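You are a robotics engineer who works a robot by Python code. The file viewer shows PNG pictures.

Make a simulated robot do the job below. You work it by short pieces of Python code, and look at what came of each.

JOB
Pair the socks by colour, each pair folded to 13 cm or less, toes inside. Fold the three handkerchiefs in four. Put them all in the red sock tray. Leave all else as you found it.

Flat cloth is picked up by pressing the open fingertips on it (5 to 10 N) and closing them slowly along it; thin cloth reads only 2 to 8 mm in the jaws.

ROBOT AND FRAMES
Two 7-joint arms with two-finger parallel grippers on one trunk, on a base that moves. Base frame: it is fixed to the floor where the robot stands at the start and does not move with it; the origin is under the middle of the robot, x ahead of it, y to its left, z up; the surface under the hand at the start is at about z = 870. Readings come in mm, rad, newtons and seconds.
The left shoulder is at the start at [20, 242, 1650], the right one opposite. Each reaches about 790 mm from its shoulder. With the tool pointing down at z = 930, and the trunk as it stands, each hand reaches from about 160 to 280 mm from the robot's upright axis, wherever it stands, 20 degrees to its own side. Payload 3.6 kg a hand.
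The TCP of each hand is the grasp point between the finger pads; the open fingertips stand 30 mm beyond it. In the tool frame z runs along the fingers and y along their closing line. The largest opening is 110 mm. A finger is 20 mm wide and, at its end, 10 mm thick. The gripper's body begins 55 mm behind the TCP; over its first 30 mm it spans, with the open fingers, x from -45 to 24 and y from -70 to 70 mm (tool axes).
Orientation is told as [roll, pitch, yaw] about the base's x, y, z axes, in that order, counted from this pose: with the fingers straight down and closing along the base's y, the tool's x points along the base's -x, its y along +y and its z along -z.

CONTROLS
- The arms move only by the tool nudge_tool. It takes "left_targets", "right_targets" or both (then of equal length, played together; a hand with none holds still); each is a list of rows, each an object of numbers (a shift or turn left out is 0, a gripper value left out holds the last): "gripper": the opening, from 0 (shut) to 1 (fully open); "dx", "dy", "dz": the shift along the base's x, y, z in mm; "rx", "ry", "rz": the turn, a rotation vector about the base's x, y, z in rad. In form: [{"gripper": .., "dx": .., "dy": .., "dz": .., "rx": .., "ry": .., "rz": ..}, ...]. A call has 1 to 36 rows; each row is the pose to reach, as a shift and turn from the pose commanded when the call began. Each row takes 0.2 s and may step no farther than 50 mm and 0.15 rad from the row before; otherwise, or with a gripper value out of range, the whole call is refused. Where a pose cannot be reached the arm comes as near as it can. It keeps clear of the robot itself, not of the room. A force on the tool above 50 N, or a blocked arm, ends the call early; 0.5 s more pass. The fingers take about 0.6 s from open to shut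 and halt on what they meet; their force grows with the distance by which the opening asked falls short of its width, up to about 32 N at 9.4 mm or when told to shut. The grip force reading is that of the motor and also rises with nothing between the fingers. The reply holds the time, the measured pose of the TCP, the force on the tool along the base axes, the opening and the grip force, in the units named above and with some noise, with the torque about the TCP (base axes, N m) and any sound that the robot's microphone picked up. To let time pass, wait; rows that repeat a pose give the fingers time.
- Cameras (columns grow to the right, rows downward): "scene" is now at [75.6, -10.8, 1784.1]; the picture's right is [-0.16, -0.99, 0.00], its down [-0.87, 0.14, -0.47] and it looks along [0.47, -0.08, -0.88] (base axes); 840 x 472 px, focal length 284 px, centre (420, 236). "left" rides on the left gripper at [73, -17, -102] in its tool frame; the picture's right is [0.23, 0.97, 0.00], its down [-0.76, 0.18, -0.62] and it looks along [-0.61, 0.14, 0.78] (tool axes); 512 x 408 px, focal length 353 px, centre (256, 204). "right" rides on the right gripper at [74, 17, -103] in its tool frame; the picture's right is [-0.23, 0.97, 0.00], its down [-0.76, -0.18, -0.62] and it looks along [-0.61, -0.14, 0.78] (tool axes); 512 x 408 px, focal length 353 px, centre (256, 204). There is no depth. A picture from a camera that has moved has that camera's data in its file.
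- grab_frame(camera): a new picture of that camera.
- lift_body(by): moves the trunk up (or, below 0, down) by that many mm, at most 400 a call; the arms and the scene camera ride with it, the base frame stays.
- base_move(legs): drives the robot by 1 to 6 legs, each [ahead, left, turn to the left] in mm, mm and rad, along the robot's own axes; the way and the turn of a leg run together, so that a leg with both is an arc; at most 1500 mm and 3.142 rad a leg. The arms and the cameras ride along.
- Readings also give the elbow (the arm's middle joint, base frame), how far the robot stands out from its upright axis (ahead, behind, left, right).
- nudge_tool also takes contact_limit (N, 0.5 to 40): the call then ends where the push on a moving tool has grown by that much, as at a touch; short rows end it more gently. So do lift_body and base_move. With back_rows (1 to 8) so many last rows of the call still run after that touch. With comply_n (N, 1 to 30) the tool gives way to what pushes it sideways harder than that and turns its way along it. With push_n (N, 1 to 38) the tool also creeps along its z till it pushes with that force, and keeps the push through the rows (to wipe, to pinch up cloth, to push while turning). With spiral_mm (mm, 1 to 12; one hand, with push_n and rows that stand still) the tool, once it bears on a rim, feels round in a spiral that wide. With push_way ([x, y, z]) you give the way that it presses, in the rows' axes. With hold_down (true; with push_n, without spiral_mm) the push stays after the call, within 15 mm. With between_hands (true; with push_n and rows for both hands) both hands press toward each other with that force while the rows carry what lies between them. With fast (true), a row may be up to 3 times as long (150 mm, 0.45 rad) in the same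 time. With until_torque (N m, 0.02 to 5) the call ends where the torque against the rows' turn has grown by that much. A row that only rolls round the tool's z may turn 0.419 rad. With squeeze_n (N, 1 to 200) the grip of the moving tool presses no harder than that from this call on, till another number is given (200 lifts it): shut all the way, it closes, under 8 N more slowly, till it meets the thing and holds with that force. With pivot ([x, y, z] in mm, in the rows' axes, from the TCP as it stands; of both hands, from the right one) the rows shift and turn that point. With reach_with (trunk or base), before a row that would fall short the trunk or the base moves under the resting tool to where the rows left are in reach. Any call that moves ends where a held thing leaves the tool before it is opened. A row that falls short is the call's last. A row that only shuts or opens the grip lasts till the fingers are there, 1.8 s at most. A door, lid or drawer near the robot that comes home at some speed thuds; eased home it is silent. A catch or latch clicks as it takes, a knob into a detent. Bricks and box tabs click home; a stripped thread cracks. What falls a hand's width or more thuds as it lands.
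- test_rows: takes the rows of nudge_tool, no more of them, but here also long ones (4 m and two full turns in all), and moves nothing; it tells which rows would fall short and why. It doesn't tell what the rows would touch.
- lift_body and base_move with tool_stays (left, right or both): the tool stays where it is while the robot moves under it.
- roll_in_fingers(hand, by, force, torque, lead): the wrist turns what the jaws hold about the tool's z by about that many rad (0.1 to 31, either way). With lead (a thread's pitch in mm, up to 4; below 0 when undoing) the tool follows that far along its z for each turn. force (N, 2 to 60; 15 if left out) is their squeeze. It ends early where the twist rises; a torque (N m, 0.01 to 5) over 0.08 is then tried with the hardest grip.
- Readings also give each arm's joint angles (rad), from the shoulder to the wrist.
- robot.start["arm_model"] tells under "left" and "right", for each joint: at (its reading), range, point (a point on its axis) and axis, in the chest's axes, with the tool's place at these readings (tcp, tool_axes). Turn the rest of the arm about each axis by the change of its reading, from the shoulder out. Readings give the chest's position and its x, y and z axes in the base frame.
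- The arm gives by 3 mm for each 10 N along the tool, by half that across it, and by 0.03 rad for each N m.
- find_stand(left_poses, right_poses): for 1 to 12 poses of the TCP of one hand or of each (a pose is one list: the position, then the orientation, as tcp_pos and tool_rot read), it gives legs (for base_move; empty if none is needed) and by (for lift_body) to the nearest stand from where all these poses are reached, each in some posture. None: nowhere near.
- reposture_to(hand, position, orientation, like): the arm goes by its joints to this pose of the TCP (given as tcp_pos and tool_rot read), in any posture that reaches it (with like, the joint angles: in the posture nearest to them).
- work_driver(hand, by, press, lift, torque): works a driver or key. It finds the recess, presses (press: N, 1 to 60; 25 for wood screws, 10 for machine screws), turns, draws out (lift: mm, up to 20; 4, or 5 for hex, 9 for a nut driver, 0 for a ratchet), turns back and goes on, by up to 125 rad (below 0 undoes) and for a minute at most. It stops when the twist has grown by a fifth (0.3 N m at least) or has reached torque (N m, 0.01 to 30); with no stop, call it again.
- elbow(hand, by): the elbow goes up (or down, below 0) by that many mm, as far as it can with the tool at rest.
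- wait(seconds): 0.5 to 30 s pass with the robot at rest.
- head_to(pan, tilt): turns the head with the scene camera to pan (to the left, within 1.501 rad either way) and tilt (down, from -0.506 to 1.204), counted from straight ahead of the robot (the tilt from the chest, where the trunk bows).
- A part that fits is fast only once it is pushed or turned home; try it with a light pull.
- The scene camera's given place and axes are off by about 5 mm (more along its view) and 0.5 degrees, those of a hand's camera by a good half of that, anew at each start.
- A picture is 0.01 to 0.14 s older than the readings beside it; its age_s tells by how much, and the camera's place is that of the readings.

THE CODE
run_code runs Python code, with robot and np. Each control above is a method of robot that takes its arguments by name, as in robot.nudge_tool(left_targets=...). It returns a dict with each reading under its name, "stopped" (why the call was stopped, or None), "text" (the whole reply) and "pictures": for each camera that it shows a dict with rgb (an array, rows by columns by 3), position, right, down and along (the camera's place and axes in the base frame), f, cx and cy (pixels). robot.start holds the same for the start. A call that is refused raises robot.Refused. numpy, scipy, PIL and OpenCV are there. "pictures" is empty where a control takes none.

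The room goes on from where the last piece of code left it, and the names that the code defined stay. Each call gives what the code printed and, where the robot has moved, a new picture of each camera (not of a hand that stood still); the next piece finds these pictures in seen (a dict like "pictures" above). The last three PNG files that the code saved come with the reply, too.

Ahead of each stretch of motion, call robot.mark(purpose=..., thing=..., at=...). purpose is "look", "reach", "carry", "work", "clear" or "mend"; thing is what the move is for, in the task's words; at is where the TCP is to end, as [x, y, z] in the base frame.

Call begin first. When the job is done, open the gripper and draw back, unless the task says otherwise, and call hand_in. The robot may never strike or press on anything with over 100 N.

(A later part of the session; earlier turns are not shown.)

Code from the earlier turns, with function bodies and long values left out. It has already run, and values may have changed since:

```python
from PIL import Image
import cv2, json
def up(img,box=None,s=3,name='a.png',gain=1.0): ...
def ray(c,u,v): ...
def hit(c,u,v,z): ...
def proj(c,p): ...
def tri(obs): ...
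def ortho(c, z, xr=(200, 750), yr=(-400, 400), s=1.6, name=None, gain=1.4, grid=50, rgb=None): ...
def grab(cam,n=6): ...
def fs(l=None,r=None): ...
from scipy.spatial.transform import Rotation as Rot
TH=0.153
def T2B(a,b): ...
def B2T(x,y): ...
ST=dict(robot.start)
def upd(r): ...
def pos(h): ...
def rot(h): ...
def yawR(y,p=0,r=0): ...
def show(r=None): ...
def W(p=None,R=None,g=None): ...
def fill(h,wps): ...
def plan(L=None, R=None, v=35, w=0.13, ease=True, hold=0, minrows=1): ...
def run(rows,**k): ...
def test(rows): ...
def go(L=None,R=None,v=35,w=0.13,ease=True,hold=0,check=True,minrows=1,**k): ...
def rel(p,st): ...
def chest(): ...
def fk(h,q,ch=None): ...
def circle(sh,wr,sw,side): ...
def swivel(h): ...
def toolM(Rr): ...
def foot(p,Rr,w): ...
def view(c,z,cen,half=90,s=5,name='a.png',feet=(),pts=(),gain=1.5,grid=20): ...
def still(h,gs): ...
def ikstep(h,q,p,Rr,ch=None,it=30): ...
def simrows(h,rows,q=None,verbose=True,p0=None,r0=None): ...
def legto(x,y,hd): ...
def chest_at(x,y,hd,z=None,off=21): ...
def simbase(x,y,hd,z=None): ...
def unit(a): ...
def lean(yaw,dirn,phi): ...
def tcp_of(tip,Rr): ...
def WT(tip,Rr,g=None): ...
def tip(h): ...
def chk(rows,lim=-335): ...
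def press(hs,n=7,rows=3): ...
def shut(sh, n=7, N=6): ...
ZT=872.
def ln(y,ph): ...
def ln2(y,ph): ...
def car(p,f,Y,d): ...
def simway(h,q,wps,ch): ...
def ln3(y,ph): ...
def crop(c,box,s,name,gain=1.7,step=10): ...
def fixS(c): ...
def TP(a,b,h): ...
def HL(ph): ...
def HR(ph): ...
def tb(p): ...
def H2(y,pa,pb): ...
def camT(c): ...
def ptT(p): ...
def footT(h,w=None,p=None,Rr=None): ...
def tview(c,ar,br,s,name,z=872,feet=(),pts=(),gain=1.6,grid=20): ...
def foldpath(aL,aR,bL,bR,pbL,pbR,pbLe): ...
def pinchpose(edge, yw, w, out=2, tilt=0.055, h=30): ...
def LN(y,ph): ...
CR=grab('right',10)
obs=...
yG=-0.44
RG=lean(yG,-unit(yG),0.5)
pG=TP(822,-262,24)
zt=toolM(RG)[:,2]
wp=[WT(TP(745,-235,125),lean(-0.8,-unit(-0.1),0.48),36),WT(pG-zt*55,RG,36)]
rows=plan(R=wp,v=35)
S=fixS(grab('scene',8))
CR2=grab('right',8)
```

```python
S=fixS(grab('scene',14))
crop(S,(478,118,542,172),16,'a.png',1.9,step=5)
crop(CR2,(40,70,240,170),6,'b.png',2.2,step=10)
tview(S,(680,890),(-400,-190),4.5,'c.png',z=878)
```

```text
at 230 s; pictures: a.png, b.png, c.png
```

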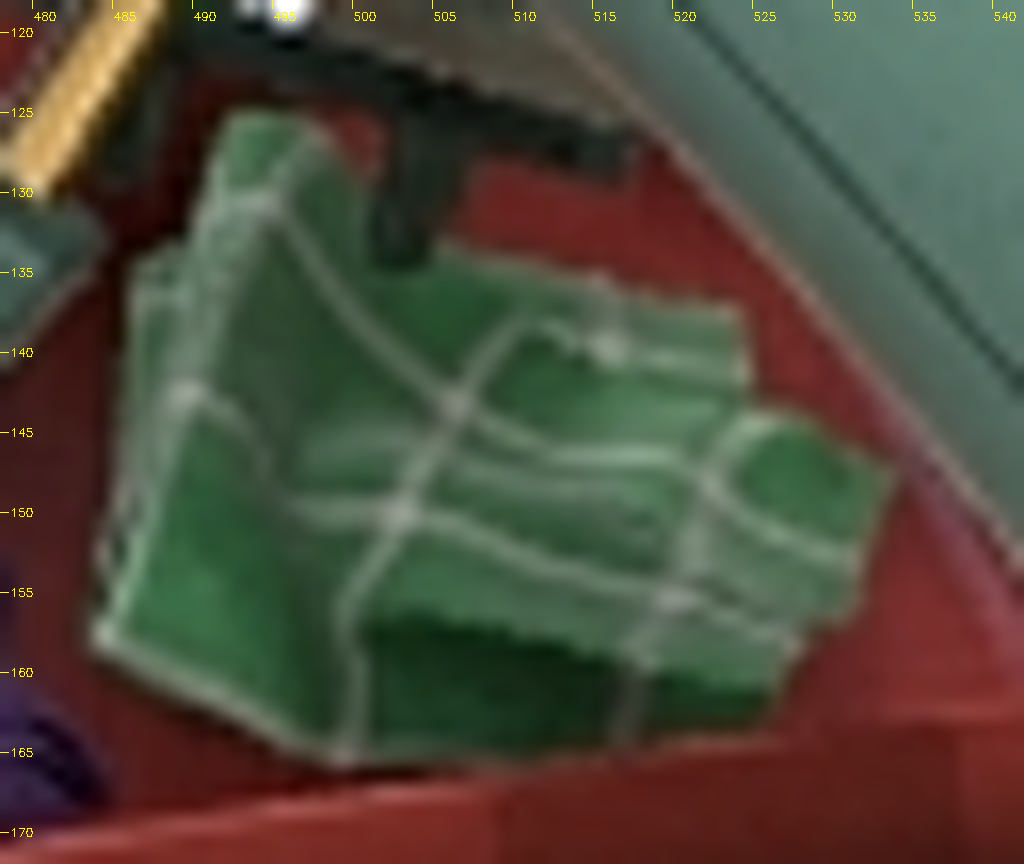

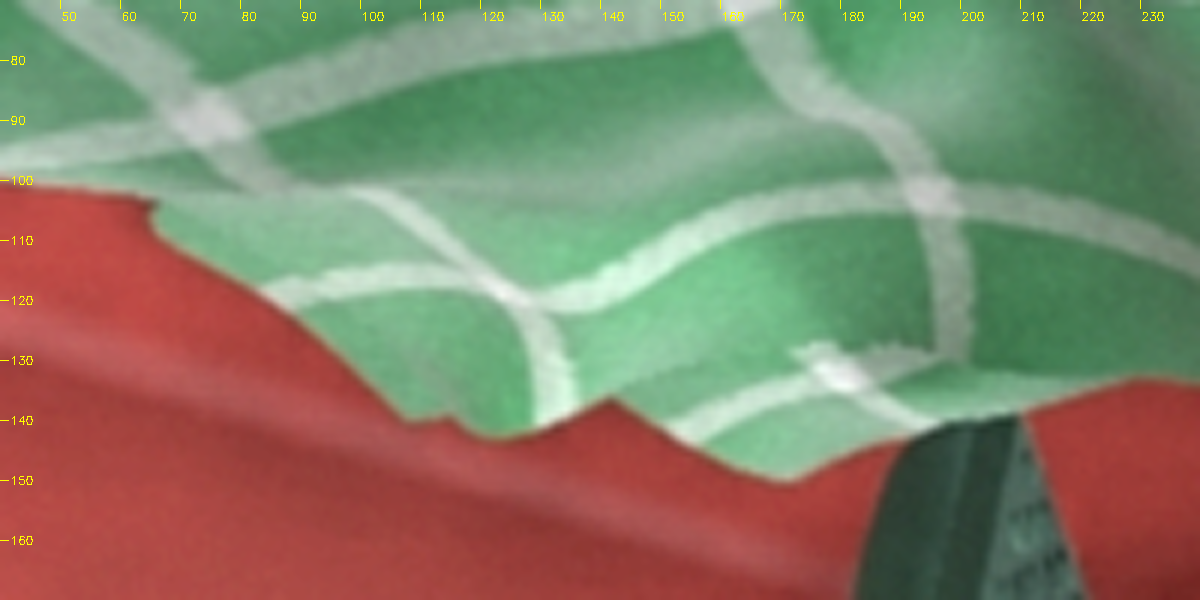

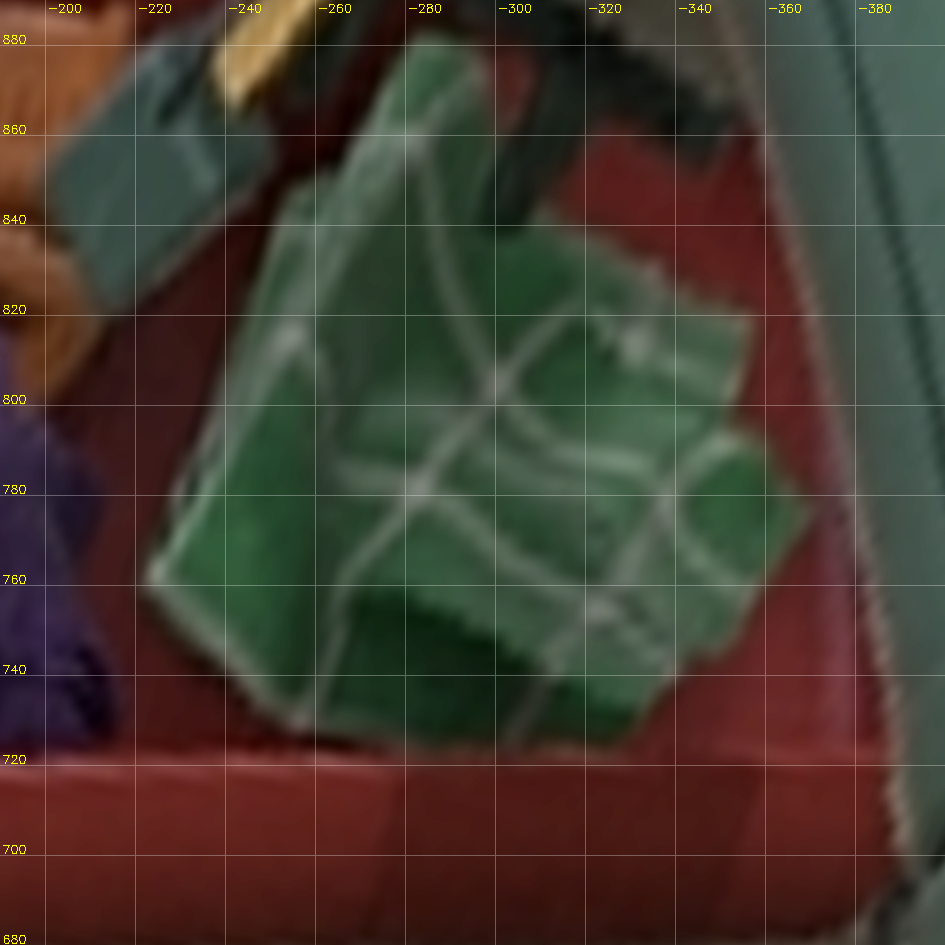

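```python
for k,a,b in [('96,0',(339,95),(268,125)),('48,0',(298.5,70),(247,62)),('120,0',(352,109),(268,145)),('48,48',(267,113),(164,67)),('corner',(273.5,197.5),(108.5,140))]:
    p,e=tri([(CR,*a),(CR2,*b)]);print(k,tb(p),e)
p,e=tri([(S,523.5,136.8),(CR2,171,150)]);print('L2 corner',tb(p),e)
def proj(c,p):
    d=np.array(p)-np.array(c['position']);return np.array([c['cx']+c['f']*(d@c['right'])/(d@c['along']),c['cy']+c['f']*(d@c['down'])/(d@c['along'])])
def overlay(c,tipp,Rr,w,name,s=2,gain=1.8,box=None):
    a=cv2.resize(np.clip(c['rgb']*gain,0,255).astype(np.uint8),None,fx=s,fy=s,interpolation=cv2.INTER_CUBIC)
    M=toolM(Rr)
    for sg in (-1,1):
        q=[tipp+M[:,0]*x+M[:,1]*sg*y for x,y in ((-10,w/2),(10,w/2),(10,w/2+10),(-10,w/2+10))]
        cv2.polylines(a,[np.array([(proj(c,x)+.5)*s for x in q]).astype(np.int32)],True,(0,255,255),1)
        for x in (-10,10):
            p0=tipp+M[:,0]*x+M[:,1]*sg*w/2
            cv2.line(a,tuple(((proj(c,p0)+.5)*s).astype(int)),tuple(((proj(c,p0-M[:,2]*20)+.5)*s).astype(int)),(255,255,0),1)
    if box: a=a[box[1]*s:box[3]*s,box[0]*s:box[2]*s]
    Image.fromarray(a).save(name)
overlay(CR2,pG,RG,35,'a.png')
overlay(CR,pG,RG,35,'b.png',s=4,box=(200,20,400,200))
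```

```text
96,0 [ 831. -263.   35.] [np.float64(0.6), np.float64(0.6)]
48,0 [ 792. -238.   34.] [np.float64(0.7), np.float64(0.7)]
120,0 [ 847. -278.   34.] [np.float64(0.5), np.float64(0.5)]
48,48 [ 770. -271.   23.] [np.float64(1.3), np.float64(1.3)]
corner [ 785. -371.    2.] [np.float64(1.4), np.float64(1.4)]
L2 corner [ 832. -363.   -3.] [np.float64(1.2), np.float64(1.2)]
at 230 s; pictures: a.png, b.png
```

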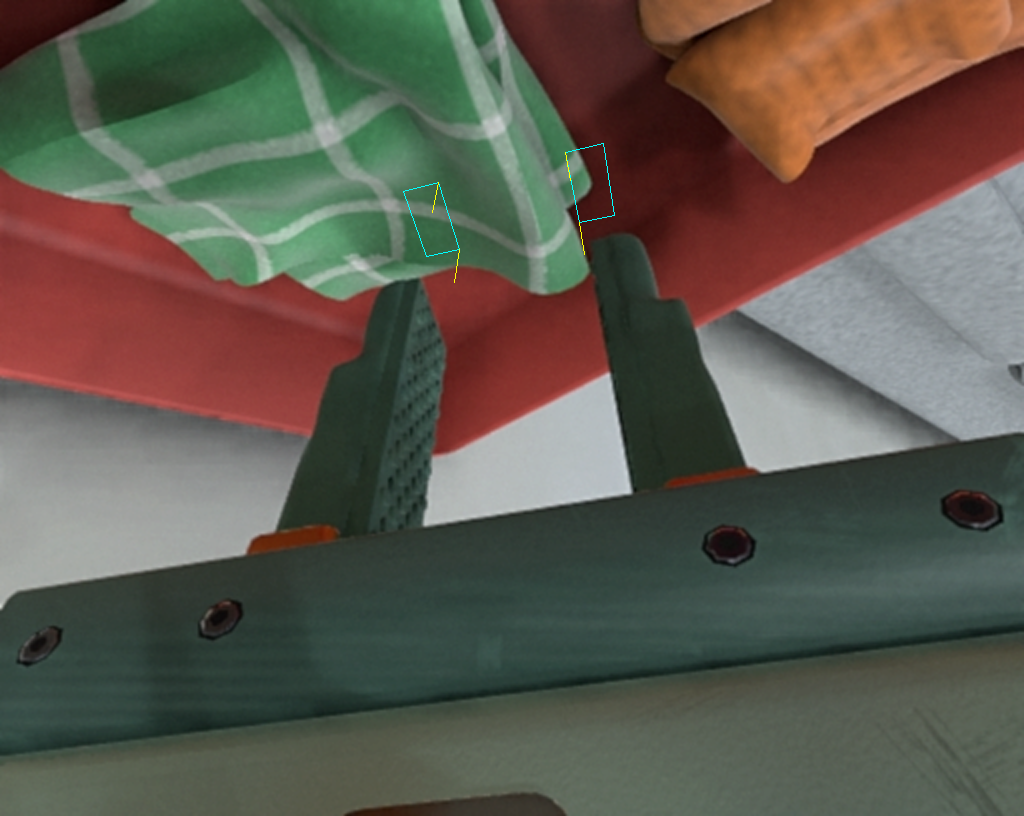

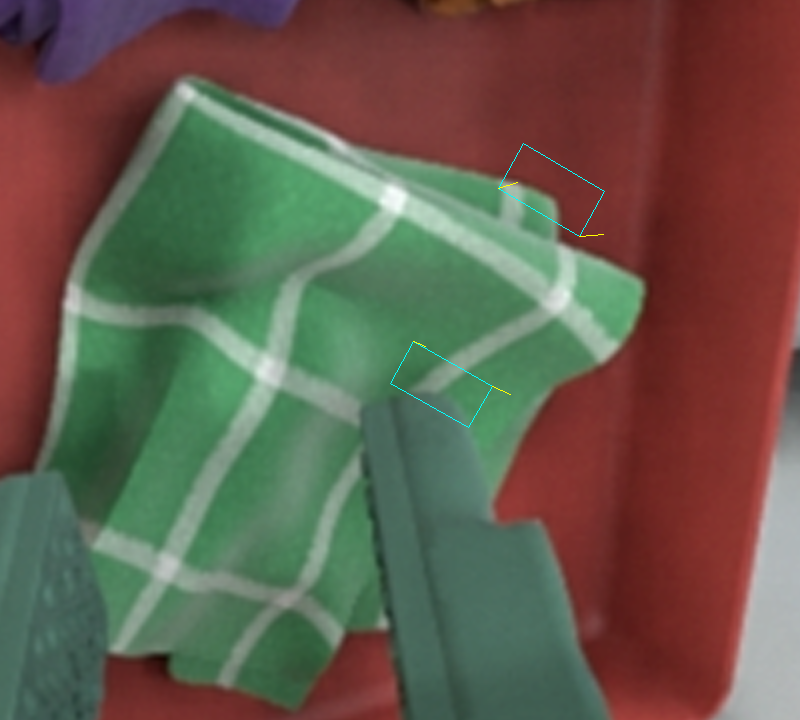

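```python
pG=TP(832,-266,24)
wp=[WT(pG-zt*22,RG,32),WT(pG,RG,32)]
rows=plan(R=wp,v=[22,14]);print(len(rows['right_targets']))
if chk(rows):
    robot.mark(purpose='mend',thing='green handkerchief',at=[float(x) for x in tcp_of(pG,RG)])
    r=run(rows)
    CR3=grab('right',3);up(CR3['rgb'],None,2,'a.png',1.9)
    r=go(R=[WT(pG+np.array([0,0,-.5]),RG,16),WT(pG+np.array([0,0,-1]),RG,0)],v=0.5,ease=False,hold=1);show()
CR4=grab('right',4);up(CR4['rgb'],None,2,'b.png',1.9)
```

```text
5
right pred elbow end [ 502. -126. 1200.] min b -263 max err 0.3 q [ 1.16  0.08 -0.77  0.19  0.64 -1.02  1.11]
t=233.2 stopped=None
left p=[566.0, 365.9, 997.3] r=[-0.002, -0.002, -0.7] F=[-0.2, 0.1, 0.1] w=29.0 g=0.0 elb=[336.9, 540.1, 1218.0]
right p=[849.5, -130.8, 921.3] r=[0.003, -0.501, -0.436] F=[-0.6, -0.3, 0.4] w=2.5 g=32.1 elb=[498.1, -138.0, 1189.1]
base [142.9, 70.9, 0.144] out [700.0, 300.0, 510.0, 350.0] chest [160.1, 73.7, 1321.7]
at 233 s; pictures: scene, right, a.png, b.png
```

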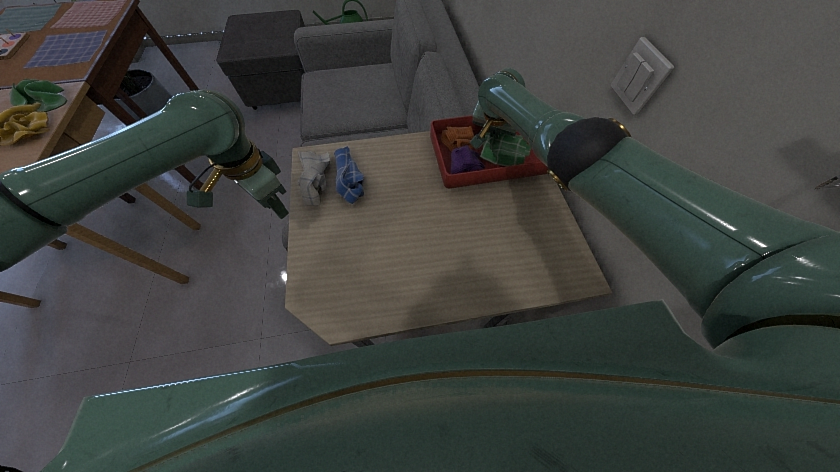

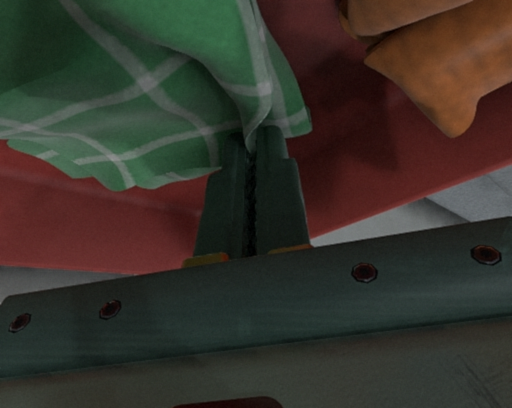

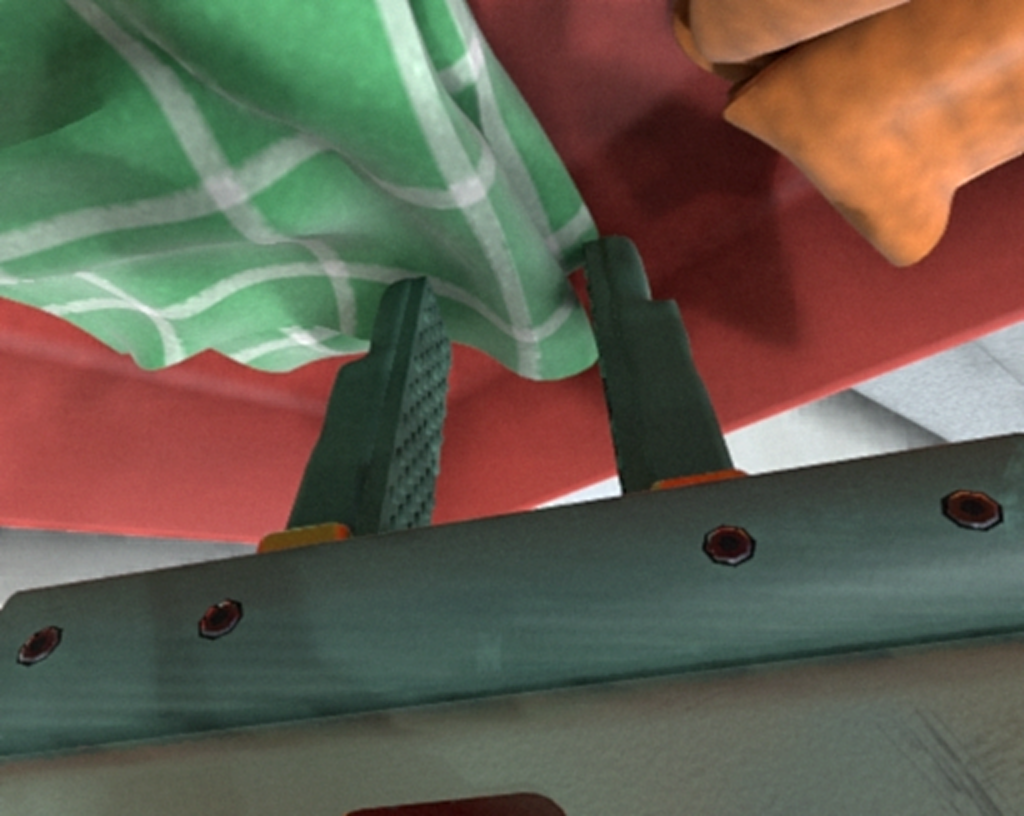

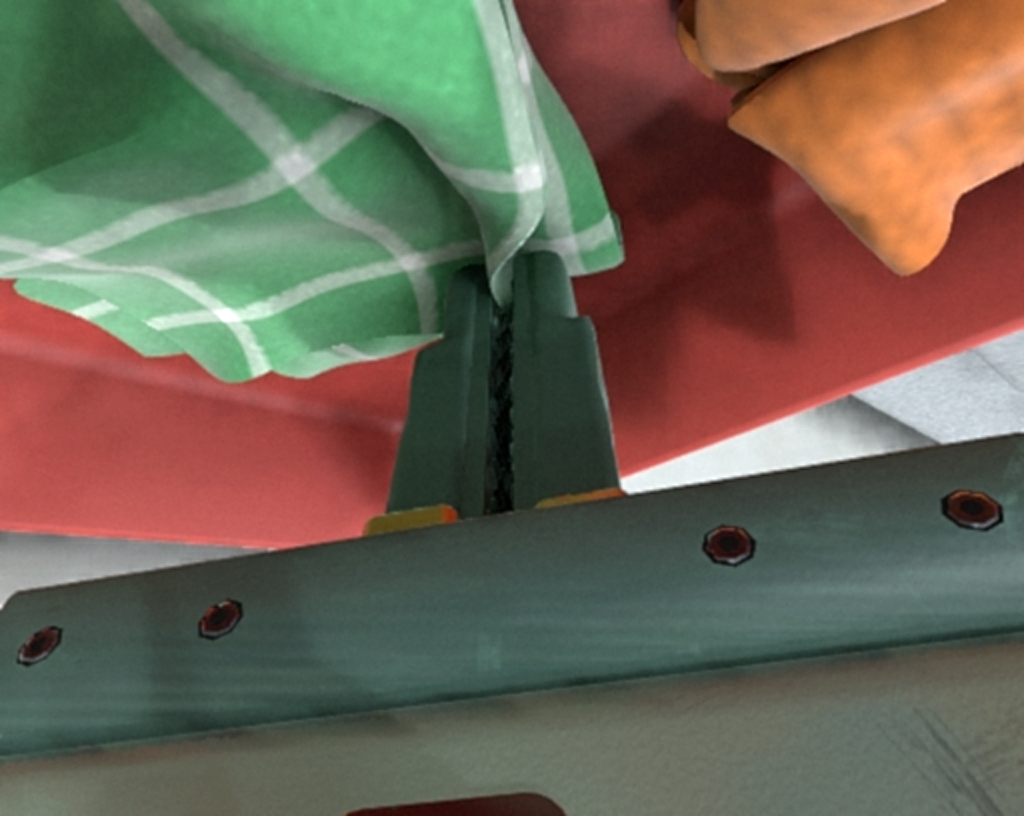

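```python
wp=[WT(TP(800,-270,105),lean(-0.44,-unit(-0.44),0.5)),WT(TP(755,-265,225),lean(-0.3,-unit(-0.3),0.55)),WT(TP(700,-225,330),lean(-0.1,-unit(-0.1),0.55)),WT(TP(600,-40,330),lean(TH,-unit(TH),0.4)),WT(TP(540,70,290),lean(TH,-unit(TH),0.2))]
rows=plan(R=wp,v=40);print(len(rows['right_targets']))
ok=chk(rows);print(ok)
```

```text
18
right pred elbow end [ 522. -121. 1272.] min b -342 max err 0.0 q [ 1.44  0.1  -1.2   1.84  2.31 -2.59  2.66]
elbow near wall
False
at 233 s; pictures: scene
```

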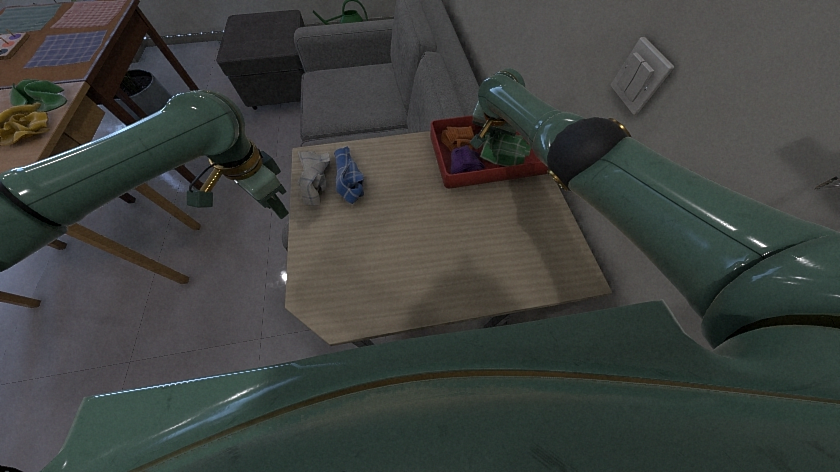

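```python
def PL(y,ph,side=0): return Rot.from_rotvec(unit(y)*side)*lean(y,-unit(y),ph) if ph!=0 else Rot.from_rotvec(unit(y)*side)*yawR(y)
wp=[WT(TP(815,-265,105),PL(-0.44,0.55)),WT(TP(795,-255,225),PL(-0.3,0.7)),WT(TP(765,-205,325),PL(-0.1,0.85)),WT(TP(660,-30,325),PL(TH,0.75)),WT(TP(590,80,290),PL(TH,0.6))]
rows=plan(R=wp,v=42);print(len(rows['right_targets']))
ok=chk(rows);print(ok)
```

```text
17
right pred elbow end [ 507. -106. 1222.] min b -311 max err 0.0 q [ 1.27  0.04 -1.18  1.93  1.91 -2.81  2.68]
True
at 233 s; pictures: scene
```

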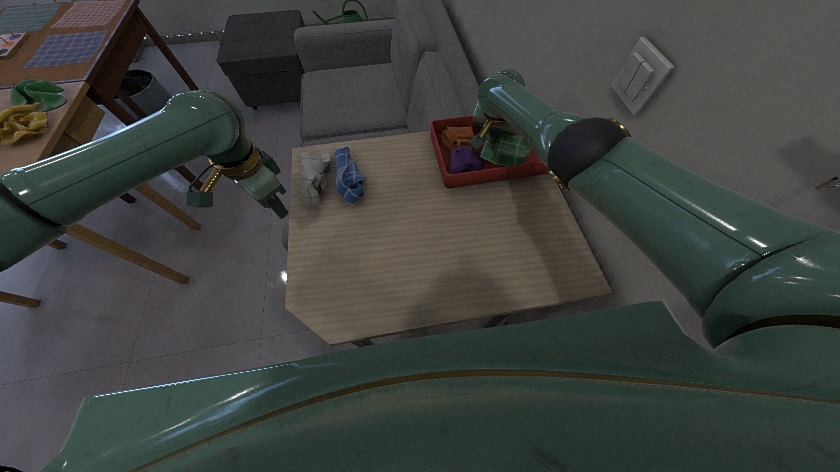

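```python
wp=[WT(TP(815,-265,105),PL(-0.44,0.55)),WT(TP(795,-255,225),PL(-0.3,0.68)),WT(TP(765,-205,322),PL(0.0,0.8)),WT(TP(660,-40,320),PL(0.45,0.7)),WT(TP(600,50,285),PL(0.6,0.55))]
rows=plan(R=wp,v=42);print(len(rows['right_targets']))
if chk(rows):
    robot.mark(purpose='mend',thing='green handkerchief',at=[float(x) for x in wp[-1][0]])
    r=run(rows);show()
S=fixS(grab('scene',8));CR=grab('right',4);CL=grab('left',4)
crop(S,(300,90,500,290),5,'a.png',1.6)
up(CR['rgb'],None,2,'b.png',1.6);up(CL['rgb'],None,2,'c.png',1.5)
```

```text
16
right pred elbow end [ 484. -147. 1160.] min b -318 max err 0.0 q [ 1.02  0.15 -0.87  2.04  1.7  -2.57  1.82]
t=237.0 stopped=None
left p=[566.1, 365.8, 997.2] r=[-0.002, -0.002, -0.7] F=[-0.4, -0.1, 0.3] w=29.0 g=0.0 elb=[336.9, 540.1, 1218.0]
right p=[572.2, 132.9, 1181.9] r=[-0.005, -0.549, 0.599] F=[-0.6, -0.1, -0.4] w=2.5 g=32.1 elb=[497.0, -162.0, 1183.1]
base [142.9, 70.9, 0.144] out [520.0, 300.0, 510.0, 350.0] chest [160.2, 73.6, 1321.8]
at 239 s; pictures: scene, right, a.png, b.png, c.png
```

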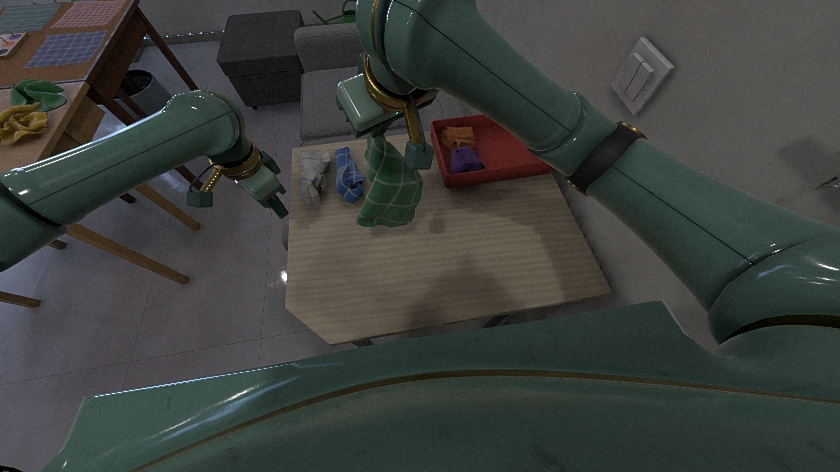

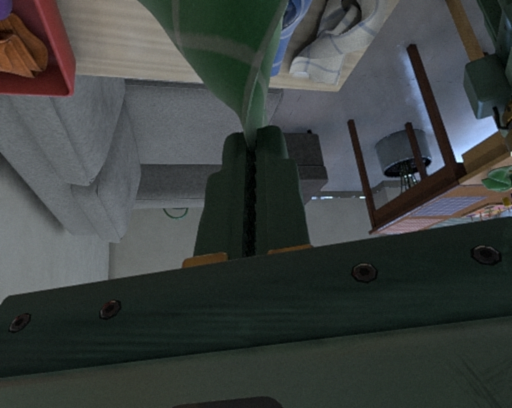

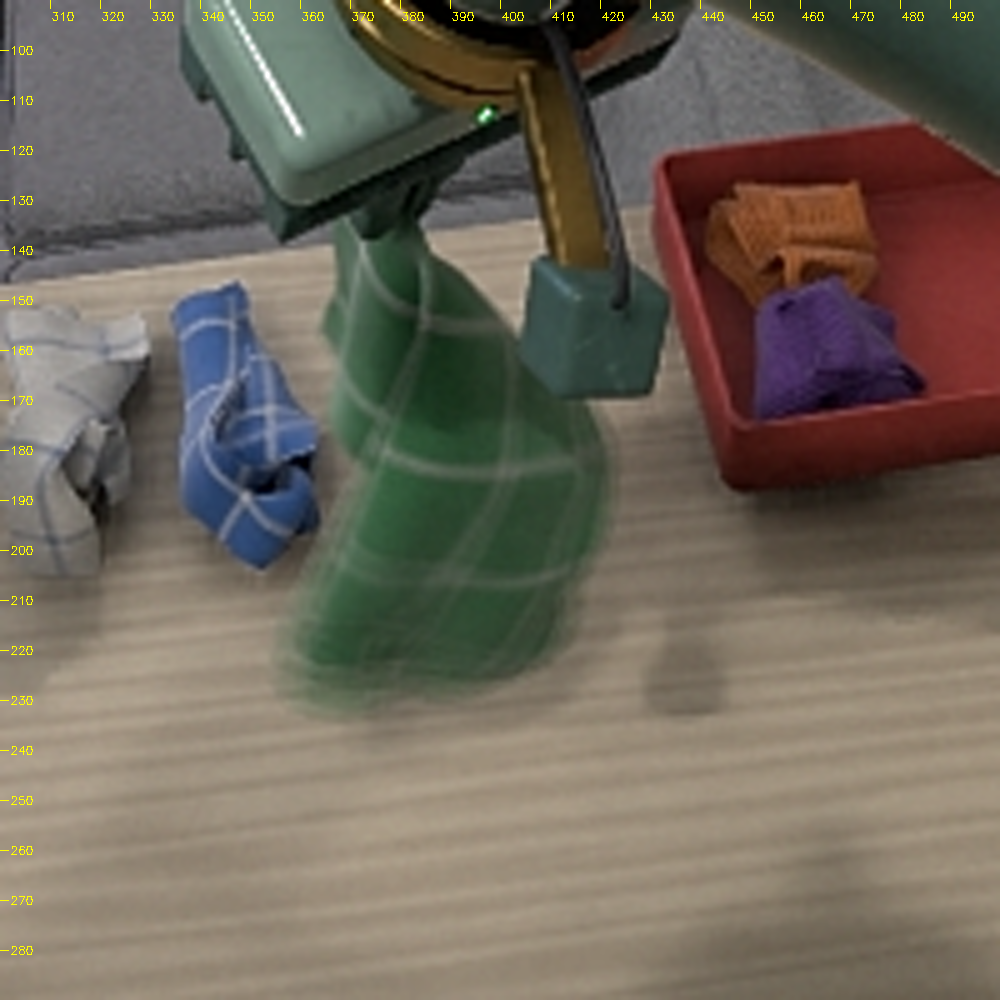

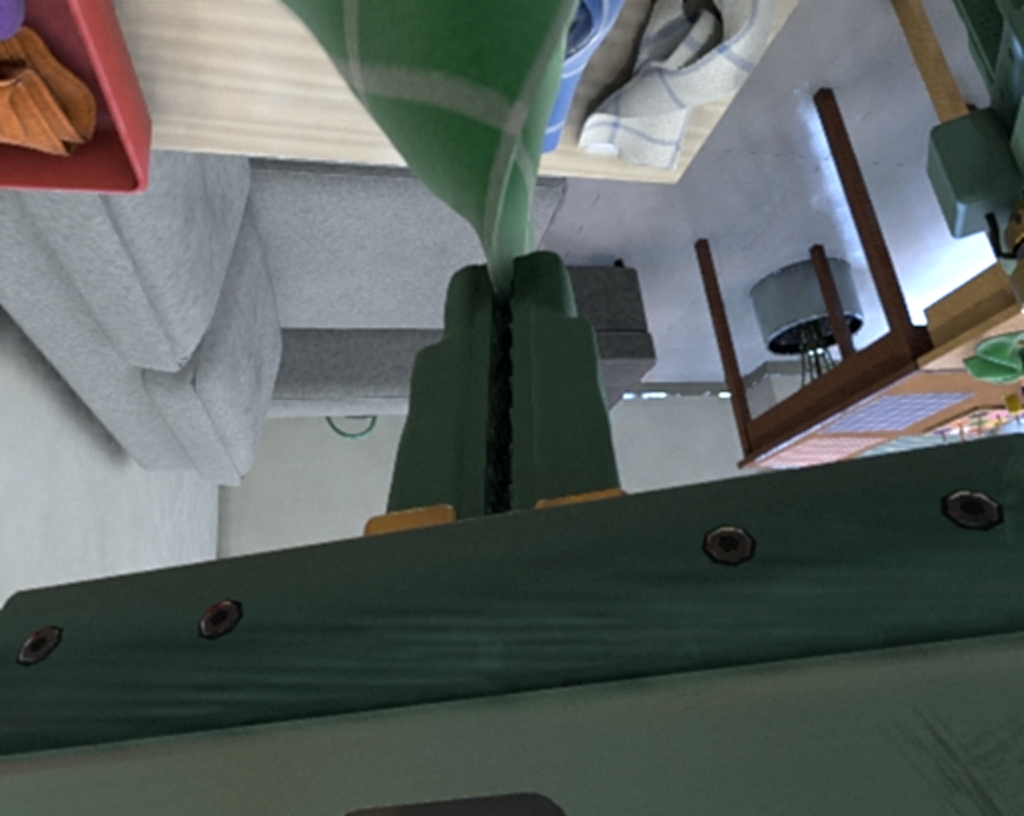

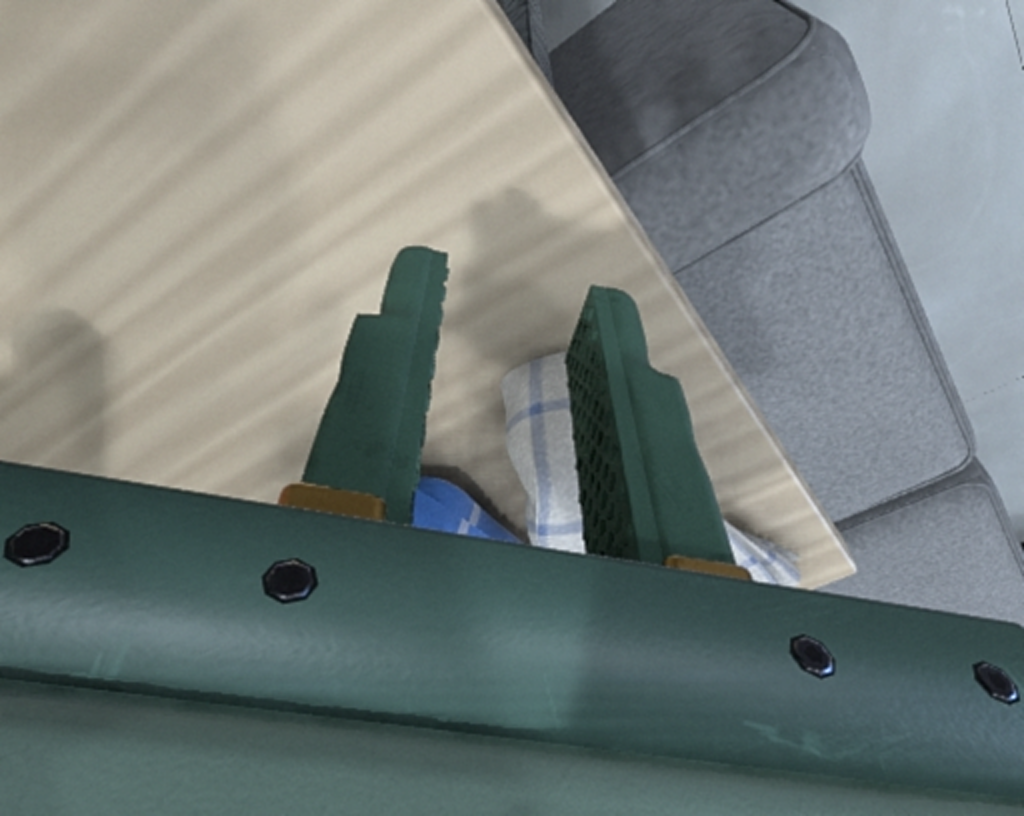

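```python
S=fixS(grab('scene',8))
crop(S,(340,115,440,245),8,'a.png',2.0)
print(tb(tip('right')),swivel('right'),ST['right_joint angles'])
for (u,v) in [(360,226),(410,224),(365,156),(421,185)]:
    print((u,v),[tb(hit(S,u,v,ZT+h)) for h in (30,70,110,160)])
```

```text
[600.  51. 284.] (51, 1) [1.11, 0.209, -0.963, 2.037, 1.676, -2.431, 1.808]
(360, 226) [array([589., 120.,  30.]), array([564., 114.,  70.]), array([540., 109., 110.]), array([509., 102., 160.])]
(410, 224) [array([575.,   8.,  30.]), array([552.,  10.,  70.]), array([528.,  13., 110.]), array([498.,  16., 160.])]
(365, 156) [array([799.,  93.,  30.]), array([759.,  89.,  70.]), array([720.,  85., 110.]), array([670.,  81., 160.])]
(421, 185) [array([681., -35.,  30.]), array([650., -30.,  70.]), array([618., -24., 110.]), array([579., -18., 160.])]
at 240 s; pictures: a.png
```

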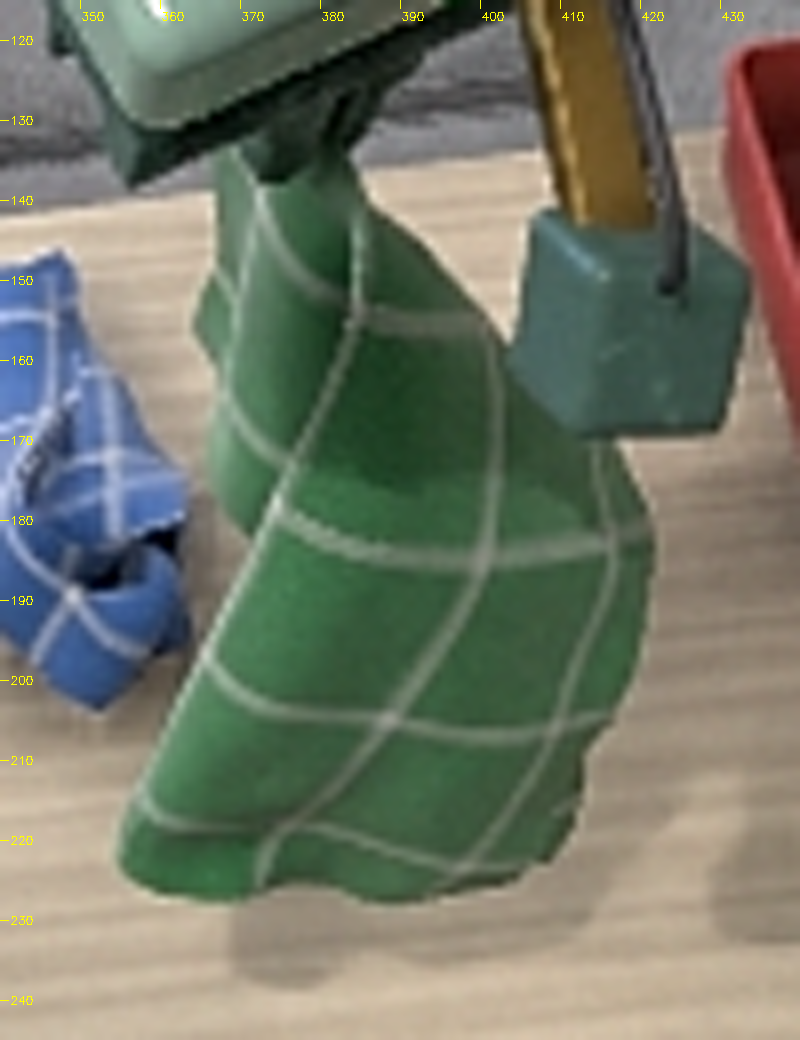

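```python
wp=[WT(TP(592,80,262),PL(0.6,0.55)),WT(TP(586,62,215),PL(0.55,0.5)),WT(TP(582,25,160),PL(0.3,0.42)),WT(TP(580,-20,100),PL(-0.1,0.32)),WT(TP(580,-52,45),PL(-0.5,0.25))]
rows=plan(R=wp,v=30);print(len(rows['right_targets']))
if chk(rows):
    robot.mark(purpose='mend',thing='green handkerchief',at=[float(x) for x in wp[-1][0]])
    r=run(rows);show()
    S=fixS(grab('scene',8));CR=grab('right',4)
    crop(S,(320,150,500,290),5.5,'a.png',1.7)
    up(CR['rgb'],None,2,'b.png',1.6)
```

```text
13
right pred elbow end [ 417. -198. 1084.] min b -259 max err 0.0 q [ 0.69  0.29 -1.02  1.73  1.3  -2.33  2.51]
t=243.3 stopped=None
left p=[566.0, 366.0, 997.3] r=[-0.002, -0.002, -0.7] F=[-0.3, -0.1, 0.4] w=29.0 g=0.1 elb=[337.1, 541.0, 1218.0]
right p=[575.0, 40.4, 946.5] r=[-0.004, -0.249, -0.496] F=[-0.7, 0.3, -0.4] w=2.5 g=31.9 elb=[418.1, -198.1, 1084.1]
base [142.9, 71.0, 0.144] out [520.0, 300.0, 510.0, 380.0] chest [160.2, 73.8, 1321.1]
at 243 s; pictures: scene, right, a.png, b.png
```

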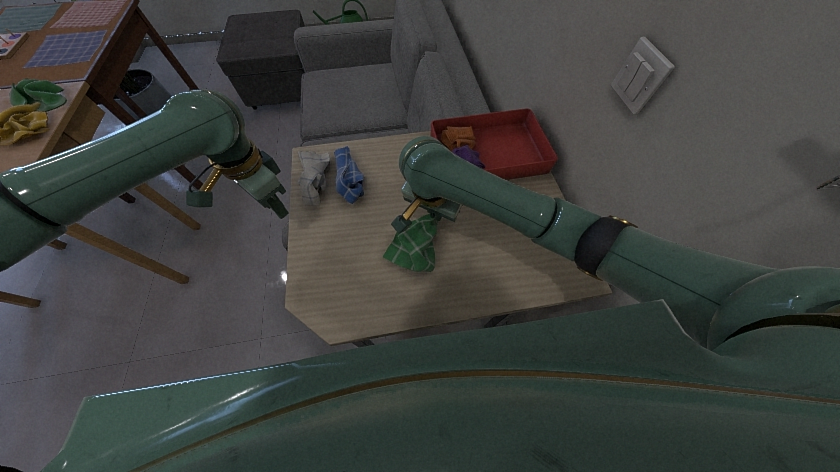

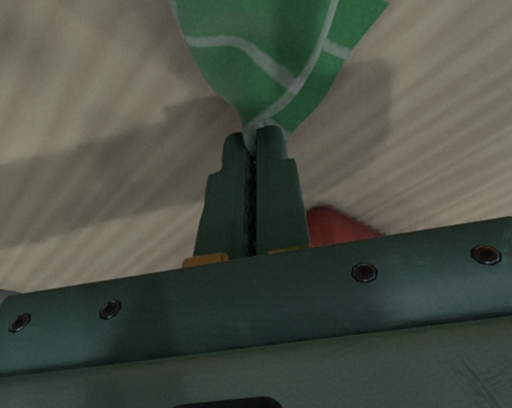

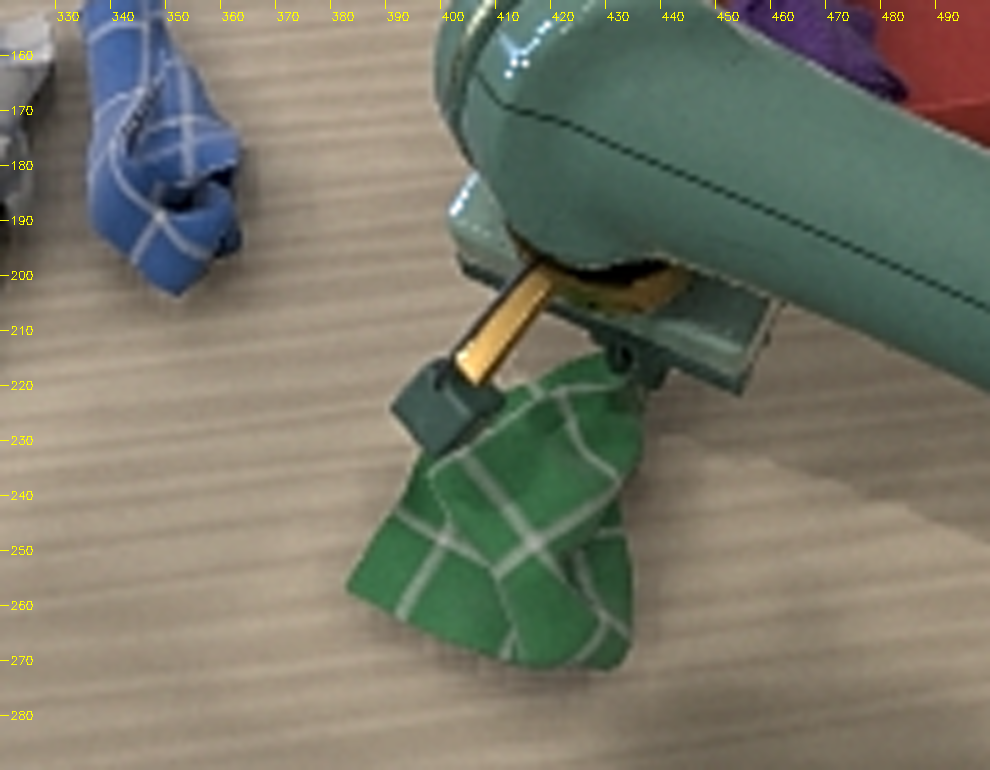

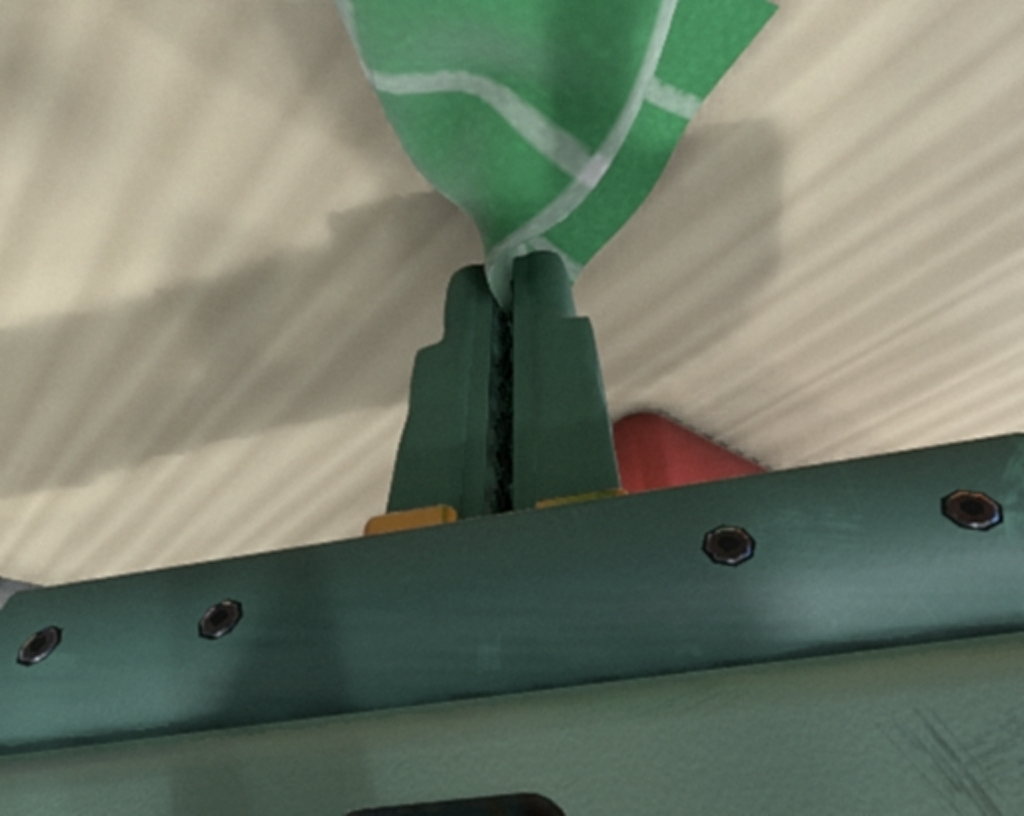

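```python
S=fixS(grab('scene',12));CR=grab('right',6)
tview(S,(400,660),(-120,140),4,'a.png',z=876,gain=1.8)
crop(S,(375,205,445,280),13,'b.png',1.9,step=5)
print(tb(hit(CR,388,4,874)),tb(hit(CR,388,4,885)),tb(hit(S,383,257,874)))
```

```text
Traceback (most recent call last):
  File "code105", line 2, in <module>
    tview(S,(400,660),(-120,140),4,'a.png',z=876,gain=1.8)
    ~~~~~^^^^^^^^^^^^^^^^^^^^^^^^^^^^^^^^^^^^^^^^^^^^^^^^^
  File "code71", line 11, in tview
    im=ortho(camT(c),z,ar,br,s,None,gain,grid)
  File "code2", line 25, in ortho
    uv[beh]=-10
    ~~^^^^^
IndexError: boolean index did not match indexed array along axis 0; size of axis is 2 but size of corresponding boolean axis is 1040
at 243 s; pictures: none, as the robot has not moved
```

```python
def proj(c,p):
    d=np.asarray(p,float)-np.array(c['position']);w=d@np.array(c['along'])
    return np.stack([c['cx']+c['f']*(d@np.array(c['right']))/w,c['cy']+c['f']*(d@np.array(c['down']))/w],-1)
tview(S,(400,660),(-120,140),4,'a.png',z=876,gain=1.8)
crop(S,(375,205,445,280),13,'b.png',1.9,step=5)
print(tb(hit(CR,388,4,874)),tb(hit(CR,388,4,885)),tb(hit(S,383,257,874)))
```

```text
[599.  15.   2.] [593.  16.  13.] [517.  79.   2.]
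at 243 s; pictures: a.png, b.png
```

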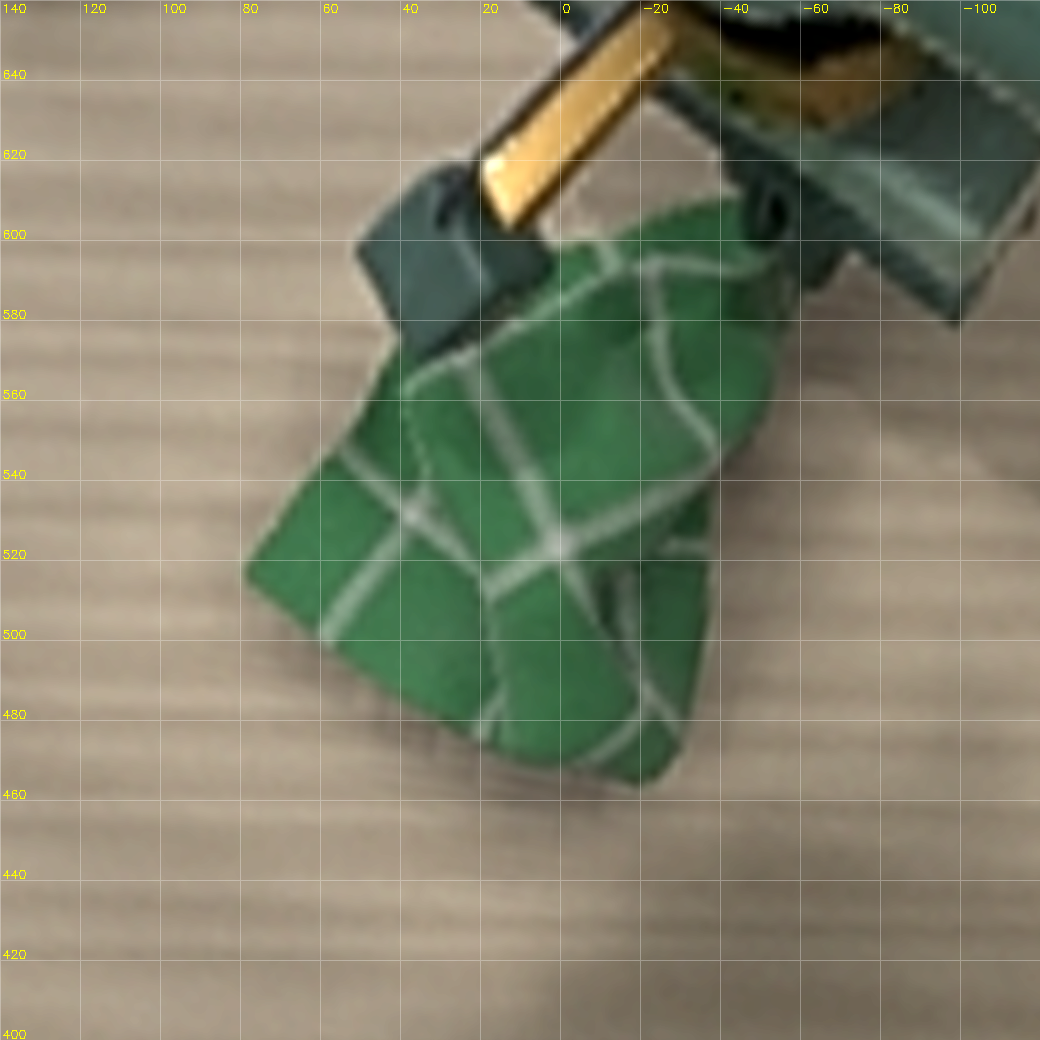

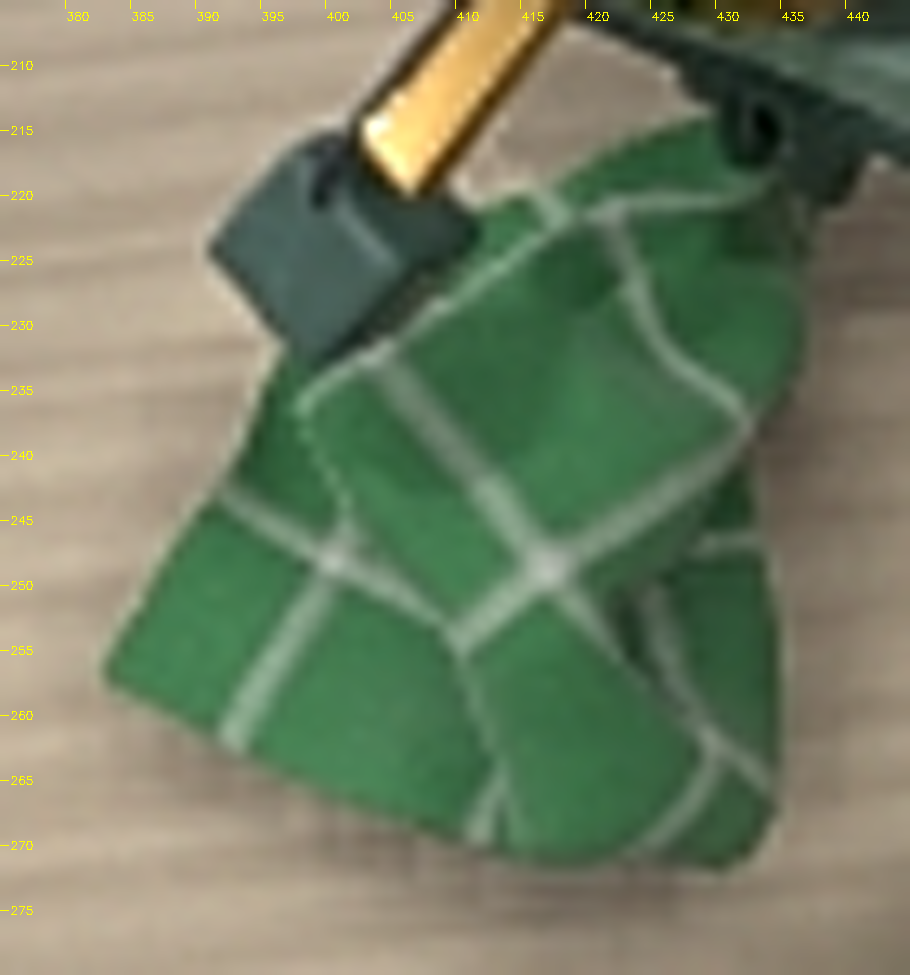

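```python
wp=[WT(TP(580,-54,38),PL(-0.5,0.25),12),WT(TP(582,-58,42),PL(-0.5,0.25),30),WT(TP(598,-85,95),PL(-0.3,0.2),30),WT(TP(650,-150,170),PL(0.3,0.25),30)]
rows=plan(R=wp,v=[8,6,35,40],ease=False);print(len(rows['right_targets']))
if chk(rows):
    robot.mark(purpose='clear',thing='green handkerchief',at=[float(x) for x in wp[-1][0]])
    r=run(rows);show()
    S=fixS(grab('scene',12));CR=grab('right',4)
    tview(S,(400,660),(-120,140),4,'a.png',z=876,gain=1.8)
    up(CR['rgb'],None,2,'b.png',1.6)
```

```text
9
right pred elbow end [ 448. -274. 1142.] min b -339 max err 0.0 q [ 0.85  0.54 -0.71  1.82  1.66 -2.32  1.48]
elbow near wall
at 243 s; pictures: scene
```

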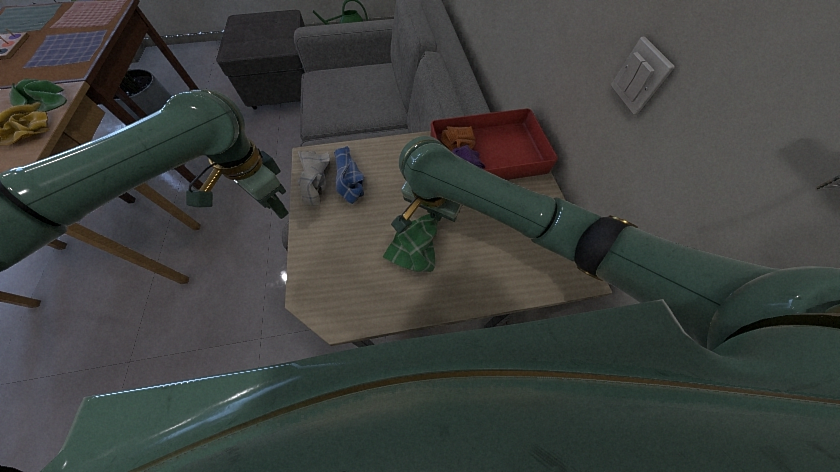

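```python
wp=[WT(TP(580,-54,38),PL(-0.5,0.25),12),WT(TP(582,-58,42),PL(-0.5,0.25),30),WT(TP(600,-85,95),PL(-0.3,0.2),30),WT(TP(675,-145,135),PL(0.25,0.12),30)]
rows=plan(R=wp,v=[8,6,35,40],ease=False);print(len(rows['right_targets']))
if chk(rows):
    robot.mark(purpose='clear',thing='green handkerchief',at=[float(x) for x in wp[-1][0]])
    r=run(rows);show()
    S=fixS(grab('scene',12));CR=grab('right',4)
    tview(S,(400,660),(-120,140),4,'a.png',z=876,gain=1.8)
    up(CR['rgb'],None,2,'b.png',1.6)
```

```text
9
right pred elbow end [ 463. -239. 1144.] min b -307 max err 0.0 q [ 0.9   0.43 -0.74  1.53  1.63 -2.3   1.41]
t=245.7 stopped=None
left p=[565.9, 366.0, 997.2] r=[-0.002, -0.002, -0.7] F=[-0.2, 0.1, 0.3] w=29.0 g=0.1 elb=[337.1, 540.1, 1218.3]
right p=[685.5, -40.7, 1036.7] r=[0.009, -0.121, 0.246] F=[-0.5, 0.0, -0.1] w=30.4 g=0.0 elb=[462.1, -239.0, 1144.1]
base [142.9, 71.0, 0.144] out [560.0, 300.0, 510.0, 430.0] chest [160.0, 73.7, 1321.3]
at 246 s; pictures: scene, right, a.png, b.png
```

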